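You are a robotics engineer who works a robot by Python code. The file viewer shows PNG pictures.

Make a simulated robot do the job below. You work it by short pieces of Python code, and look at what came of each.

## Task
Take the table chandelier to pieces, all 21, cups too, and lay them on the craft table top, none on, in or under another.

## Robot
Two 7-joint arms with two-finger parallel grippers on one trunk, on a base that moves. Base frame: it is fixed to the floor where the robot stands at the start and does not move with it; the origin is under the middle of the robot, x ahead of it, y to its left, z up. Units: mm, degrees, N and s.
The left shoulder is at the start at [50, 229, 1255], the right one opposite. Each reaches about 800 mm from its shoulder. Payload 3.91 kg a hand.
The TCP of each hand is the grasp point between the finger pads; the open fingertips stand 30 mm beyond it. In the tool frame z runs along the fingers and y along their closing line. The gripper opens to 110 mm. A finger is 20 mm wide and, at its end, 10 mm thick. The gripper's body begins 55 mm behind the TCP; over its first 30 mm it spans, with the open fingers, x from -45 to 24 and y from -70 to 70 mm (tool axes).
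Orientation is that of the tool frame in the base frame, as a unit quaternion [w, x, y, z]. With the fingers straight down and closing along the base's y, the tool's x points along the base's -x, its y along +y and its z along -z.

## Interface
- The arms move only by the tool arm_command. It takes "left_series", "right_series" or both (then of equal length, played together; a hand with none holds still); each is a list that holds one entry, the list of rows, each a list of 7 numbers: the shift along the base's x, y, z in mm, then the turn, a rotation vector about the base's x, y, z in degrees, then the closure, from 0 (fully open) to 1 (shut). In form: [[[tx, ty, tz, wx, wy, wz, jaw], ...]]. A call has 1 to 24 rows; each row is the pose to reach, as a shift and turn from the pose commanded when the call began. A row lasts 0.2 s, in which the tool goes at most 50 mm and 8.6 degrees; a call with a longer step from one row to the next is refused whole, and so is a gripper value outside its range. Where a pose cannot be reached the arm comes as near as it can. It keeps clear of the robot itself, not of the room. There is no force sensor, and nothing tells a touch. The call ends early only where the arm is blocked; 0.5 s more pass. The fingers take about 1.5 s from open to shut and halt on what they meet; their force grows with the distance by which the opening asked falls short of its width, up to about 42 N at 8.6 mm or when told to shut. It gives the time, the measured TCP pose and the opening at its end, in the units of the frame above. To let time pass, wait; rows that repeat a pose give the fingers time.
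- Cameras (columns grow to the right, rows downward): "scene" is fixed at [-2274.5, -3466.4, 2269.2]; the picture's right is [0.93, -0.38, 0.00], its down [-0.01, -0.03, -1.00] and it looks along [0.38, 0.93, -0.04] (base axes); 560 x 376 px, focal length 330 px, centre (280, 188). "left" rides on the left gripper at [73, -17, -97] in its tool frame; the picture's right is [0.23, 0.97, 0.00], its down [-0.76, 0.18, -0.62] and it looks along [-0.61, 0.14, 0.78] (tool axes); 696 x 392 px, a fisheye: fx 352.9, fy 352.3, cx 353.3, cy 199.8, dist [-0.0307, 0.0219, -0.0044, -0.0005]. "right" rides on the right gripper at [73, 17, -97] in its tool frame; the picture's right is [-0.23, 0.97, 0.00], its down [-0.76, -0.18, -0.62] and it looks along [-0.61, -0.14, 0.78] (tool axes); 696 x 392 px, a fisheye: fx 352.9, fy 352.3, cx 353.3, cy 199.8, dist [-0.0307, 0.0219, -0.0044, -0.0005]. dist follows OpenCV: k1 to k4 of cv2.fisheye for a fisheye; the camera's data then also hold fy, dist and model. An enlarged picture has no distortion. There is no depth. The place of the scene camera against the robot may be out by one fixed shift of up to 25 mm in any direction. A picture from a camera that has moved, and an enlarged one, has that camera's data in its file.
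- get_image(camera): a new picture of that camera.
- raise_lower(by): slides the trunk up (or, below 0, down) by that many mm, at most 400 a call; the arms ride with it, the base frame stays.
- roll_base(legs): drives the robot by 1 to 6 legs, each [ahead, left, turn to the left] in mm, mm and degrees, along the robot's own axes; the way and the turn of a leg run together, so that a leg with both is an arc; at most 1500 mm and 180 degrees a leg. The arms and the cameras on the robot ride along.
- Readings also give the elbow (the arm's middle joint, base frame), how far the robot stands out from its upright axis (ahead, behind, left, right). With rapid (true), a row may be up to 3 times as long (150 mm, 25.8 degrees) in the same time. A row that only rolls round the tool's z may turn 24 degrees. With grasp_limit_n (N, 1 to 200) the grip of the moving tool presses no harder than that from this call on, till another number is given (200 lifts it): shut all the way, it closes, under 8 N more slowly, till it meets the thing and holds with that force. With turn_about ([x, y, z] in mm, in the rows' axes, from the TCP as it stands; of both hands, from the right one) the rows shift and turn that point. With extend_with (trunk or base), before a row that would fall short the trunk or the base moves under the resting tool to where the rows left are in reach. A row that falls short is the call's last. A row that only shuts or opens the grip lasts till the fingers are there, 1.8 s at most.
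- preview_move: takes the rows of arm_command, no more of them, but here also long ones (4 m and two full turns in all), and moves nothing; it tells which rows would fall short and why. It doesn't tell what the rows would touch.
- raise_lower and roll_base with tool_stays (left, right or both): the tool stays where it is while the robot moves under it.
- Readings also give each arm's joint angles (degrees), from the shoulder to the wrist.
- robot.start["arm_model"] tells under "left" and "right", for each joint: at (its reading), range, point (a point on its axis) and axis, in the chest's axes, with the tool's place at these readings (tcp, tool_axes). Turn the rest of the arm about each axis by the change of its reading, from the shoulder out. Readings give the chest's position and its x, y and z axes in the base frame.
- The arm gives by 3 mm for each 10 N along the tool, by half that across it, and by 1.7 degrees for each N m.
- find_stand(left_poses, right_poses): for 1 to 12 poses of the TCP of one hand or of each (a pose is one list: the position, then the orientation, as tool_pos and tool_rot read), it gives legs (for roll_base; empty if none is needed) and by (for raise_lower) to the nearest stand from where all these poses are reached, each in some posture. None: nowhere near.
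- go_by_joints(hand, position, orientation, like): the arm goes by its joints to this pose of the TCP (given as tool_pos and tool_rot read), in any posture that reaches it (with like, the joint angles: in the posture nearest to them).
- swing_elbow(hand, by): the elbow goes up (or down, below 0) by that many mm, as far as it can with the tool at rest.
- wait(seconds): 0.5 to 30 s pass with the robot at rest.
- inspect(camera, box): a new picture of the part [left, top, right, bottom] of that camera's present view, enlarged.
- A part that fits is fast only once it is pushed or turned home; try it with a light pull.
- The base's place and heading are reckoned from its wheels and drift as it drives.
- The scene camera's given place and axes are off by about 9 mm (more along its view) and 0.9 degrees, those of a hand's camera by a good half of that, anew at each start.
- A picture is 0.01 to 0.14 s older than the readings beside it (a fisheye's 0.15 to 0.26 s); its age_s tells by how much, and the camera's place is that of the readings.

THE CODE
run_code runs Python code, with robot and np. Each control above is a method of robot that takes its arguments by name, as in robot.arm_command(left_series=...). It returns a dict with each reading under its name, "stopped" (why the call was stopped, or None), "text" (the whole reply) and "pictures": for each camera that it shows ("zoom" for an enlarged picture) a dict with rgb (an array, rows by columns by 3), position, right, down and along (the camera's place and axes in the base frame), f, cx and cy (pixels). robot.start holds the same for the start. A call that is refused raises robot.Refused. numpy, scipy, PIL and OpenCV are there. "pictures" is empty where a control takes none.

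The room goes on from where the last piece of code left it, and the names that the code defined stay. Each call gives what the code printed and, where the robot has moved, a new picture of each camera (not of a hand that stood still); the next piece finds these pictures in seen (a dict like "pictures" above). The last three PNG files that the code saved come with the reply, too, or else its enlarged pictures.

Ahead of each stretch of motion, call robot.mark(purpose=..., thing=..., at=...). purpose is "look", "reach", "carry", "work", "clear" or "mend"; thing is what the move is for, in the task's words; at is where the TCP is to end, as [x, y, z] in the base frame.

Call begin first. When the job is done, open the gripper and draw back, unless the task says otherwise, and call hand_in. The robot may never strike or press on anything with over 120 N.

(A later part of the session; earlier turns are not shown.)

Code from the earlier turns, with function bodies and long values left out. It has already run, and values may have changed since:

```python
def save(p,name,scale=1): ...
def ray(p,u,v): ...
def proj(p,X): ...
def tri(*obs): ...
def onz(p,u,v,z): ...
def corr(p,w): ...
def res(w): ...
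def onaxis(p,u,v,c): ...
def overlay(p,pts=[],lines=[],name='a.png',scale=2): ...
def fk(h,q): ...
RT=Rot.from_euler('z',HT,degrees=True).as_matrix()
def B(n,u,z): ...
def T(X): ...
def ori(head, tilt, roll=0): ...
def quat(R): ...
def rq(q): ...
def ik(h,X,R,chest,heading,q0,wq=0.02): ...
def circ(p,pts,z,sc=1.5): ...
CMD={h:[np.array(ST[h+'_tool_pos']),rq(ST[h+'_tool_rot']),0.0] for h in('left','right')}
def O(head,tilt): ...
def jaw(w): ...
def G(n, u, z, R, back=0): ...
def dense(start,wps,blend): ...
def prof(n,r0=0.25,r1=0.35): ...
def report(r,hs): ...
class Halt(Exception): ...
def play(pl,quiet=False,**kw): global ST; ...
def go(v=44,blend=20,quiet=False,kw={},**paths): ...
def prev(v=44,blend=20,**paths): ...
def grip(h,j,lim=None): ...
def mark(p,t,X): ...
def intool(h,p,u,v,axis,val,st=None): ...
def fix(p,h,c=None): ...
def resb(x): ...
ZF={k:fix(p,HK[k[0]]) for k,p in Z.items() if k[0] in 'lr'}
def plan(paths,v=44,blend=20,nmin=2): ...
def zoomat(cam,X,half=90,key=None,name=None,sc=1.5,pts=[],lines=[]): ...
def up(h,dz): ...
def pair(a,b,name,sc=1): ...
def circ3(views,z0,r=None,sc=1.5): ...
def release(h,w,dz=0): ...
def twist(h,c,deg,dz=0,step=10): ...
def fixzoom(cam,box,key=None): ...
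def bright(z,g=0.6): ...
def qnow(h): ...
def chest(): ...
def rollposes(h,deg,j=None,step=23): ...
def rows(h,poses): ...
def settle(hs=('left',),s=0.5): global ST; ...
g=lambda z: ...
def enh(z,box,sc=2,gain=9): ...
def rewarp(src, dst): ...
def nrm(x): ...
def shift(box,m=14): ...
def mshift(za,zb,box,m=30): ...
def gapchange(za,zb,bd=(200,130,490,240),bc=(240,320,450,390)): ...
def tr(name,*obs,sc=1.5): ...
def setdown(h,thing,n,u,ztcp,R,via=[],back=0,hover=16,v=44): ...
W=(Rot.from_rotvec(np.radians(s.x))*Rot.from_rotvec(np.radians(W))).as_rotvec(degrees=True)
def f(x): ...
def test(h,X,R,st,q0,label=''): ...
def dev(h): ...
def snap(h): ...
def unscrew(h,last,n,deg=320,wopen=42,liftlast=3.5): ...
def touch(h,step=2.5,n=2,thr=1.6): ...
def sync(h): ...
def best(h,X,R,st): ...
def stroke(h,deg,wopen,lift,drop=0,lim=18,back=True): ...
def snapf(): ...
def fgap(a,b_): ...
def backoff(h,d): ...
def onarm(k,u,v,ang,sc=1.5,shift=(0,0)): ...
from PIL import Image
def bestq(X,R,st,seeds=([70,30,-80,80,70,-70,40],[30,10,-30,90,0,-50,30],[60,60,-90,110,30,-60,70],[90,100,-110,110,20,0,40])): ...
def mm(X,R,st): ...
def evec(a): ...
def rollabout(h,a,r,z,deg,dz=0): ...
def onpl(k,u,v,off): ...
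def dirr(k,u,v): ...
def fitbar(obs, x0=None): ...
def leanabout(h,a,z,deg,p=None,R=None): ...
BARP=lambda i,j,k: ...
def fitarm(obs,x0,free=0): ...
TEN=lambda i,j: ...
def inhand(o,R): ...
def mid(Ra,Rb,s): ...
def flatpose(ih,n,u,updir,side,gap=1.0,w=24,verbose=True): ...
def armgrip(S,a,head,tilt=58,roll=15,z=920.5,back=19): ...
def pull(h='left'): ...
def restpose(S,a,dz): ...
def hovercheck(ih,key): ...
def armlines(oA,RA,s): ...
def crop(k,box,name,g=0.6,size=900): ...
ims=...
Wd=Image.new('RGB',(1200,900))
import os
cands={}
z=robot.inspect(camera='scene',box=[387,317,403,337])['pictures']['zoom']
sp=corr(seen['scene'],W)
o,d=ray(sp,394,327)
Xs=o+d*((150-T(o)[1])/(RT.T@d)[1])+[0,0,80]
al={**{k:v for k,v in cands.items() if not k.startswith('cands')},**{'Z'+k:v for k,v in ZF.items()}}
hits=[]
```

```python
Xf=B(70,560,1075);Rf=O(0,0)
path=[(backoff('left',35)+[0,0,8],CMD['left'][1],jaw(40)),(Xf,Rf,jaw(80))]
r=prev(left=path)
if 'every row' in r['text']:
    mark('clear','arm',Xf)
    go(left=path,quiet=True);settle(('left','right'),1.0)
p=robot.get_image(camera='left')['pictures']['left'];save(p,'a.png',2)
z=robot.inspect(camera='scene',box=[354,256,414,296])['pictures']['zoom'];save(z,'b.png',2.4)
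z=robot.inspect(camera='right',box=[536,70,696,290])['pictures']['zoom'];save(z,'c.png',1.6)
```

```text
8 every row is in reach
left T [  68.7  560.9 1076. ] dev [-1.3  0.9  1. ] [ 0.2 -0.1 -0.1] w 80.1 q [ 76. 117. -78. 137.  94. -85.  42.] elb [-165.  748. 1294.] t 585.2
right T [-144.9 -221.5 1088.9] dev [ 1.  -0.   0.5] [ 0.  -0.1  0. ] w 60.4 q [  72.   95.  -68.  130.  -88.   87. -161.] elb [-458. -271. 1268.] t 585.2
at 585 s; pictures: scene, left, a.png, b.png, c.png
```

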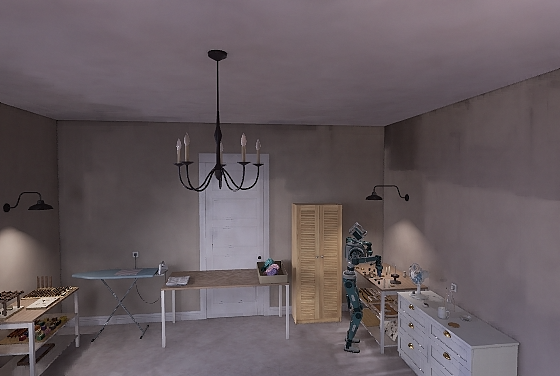

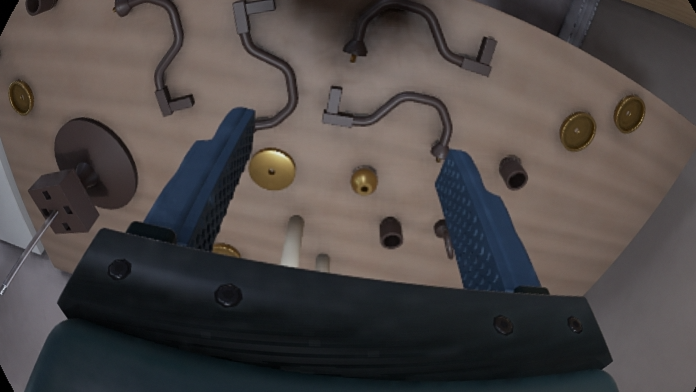

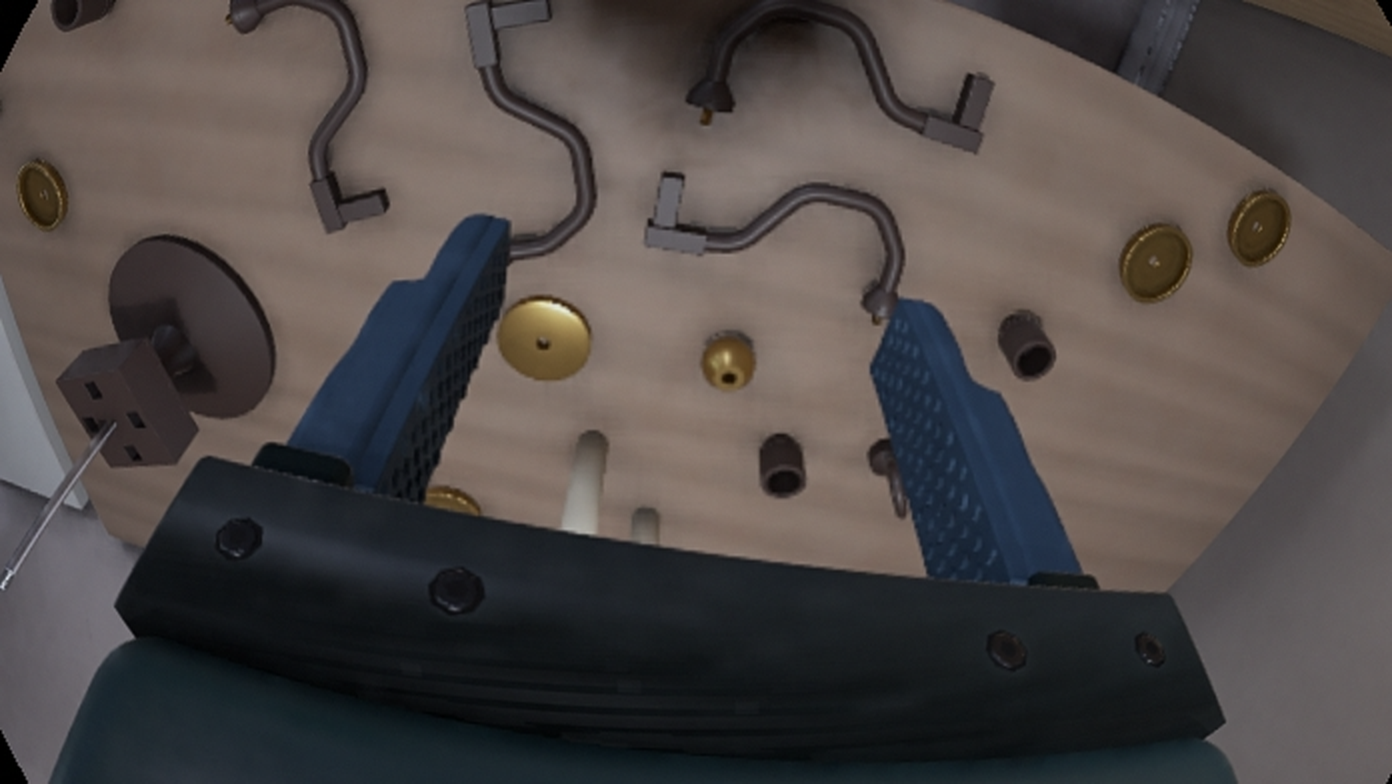

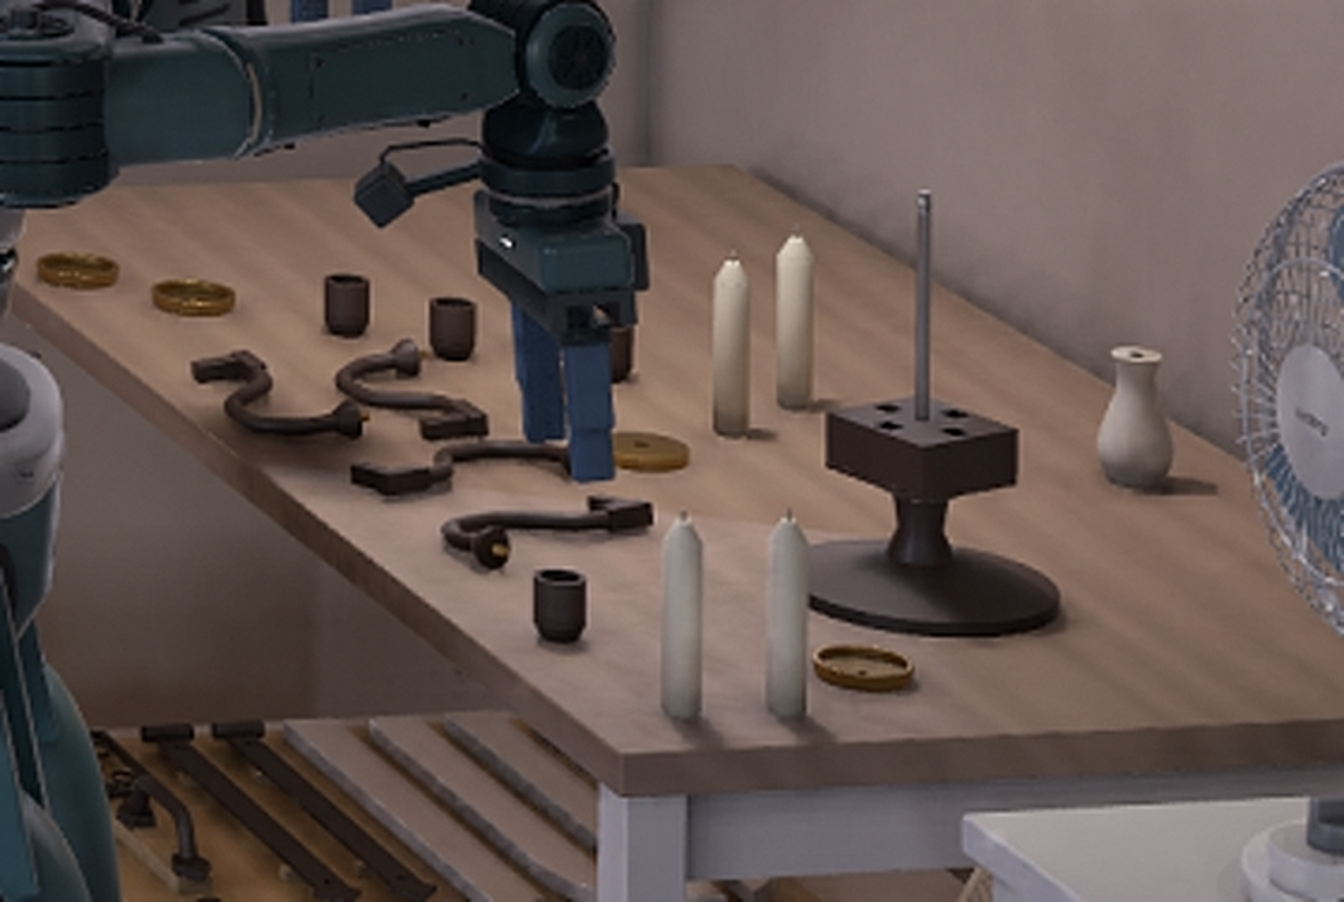

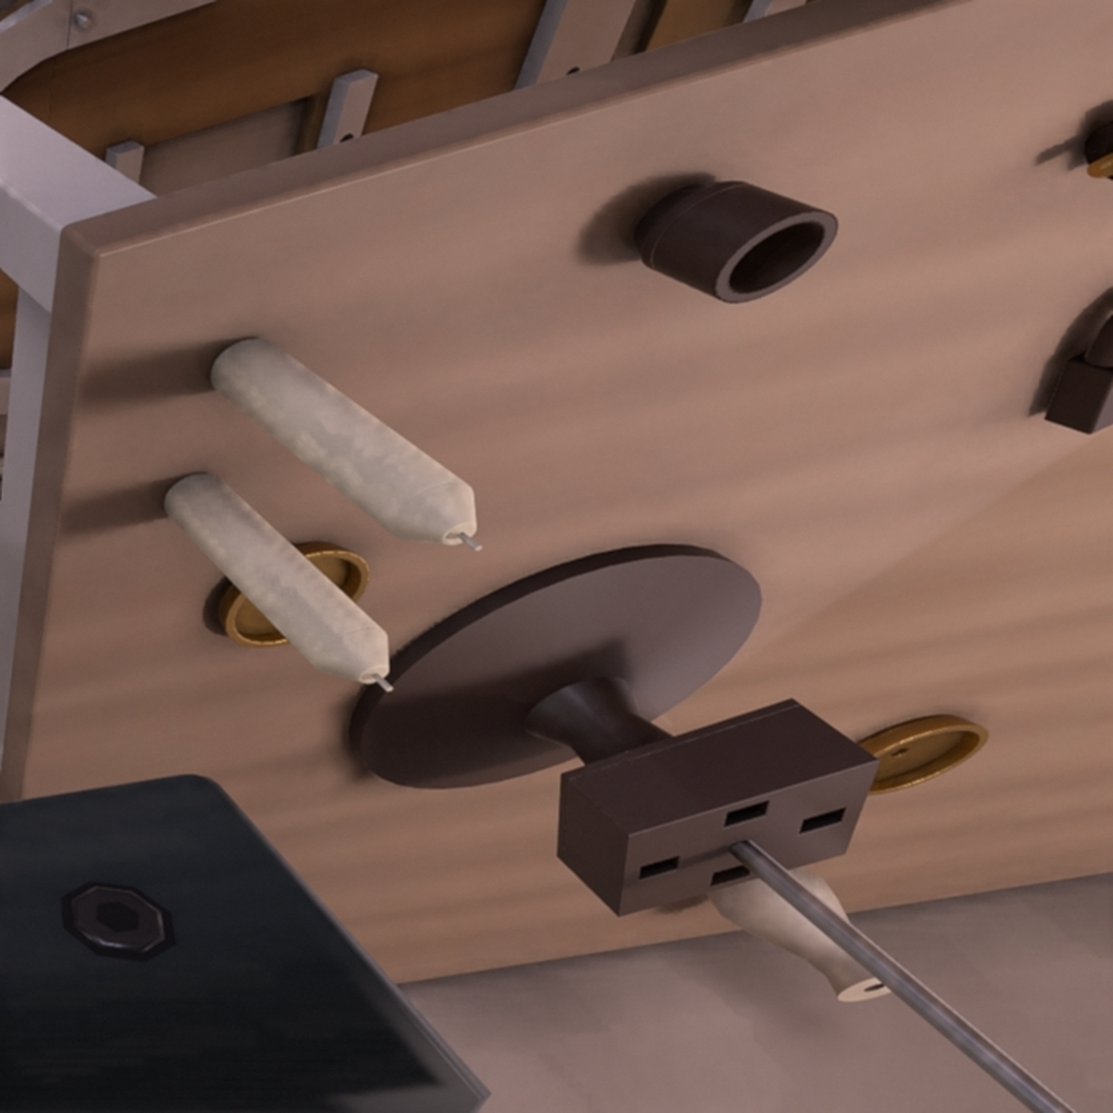

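Request:
hand_in()

```text
Handed in.
```

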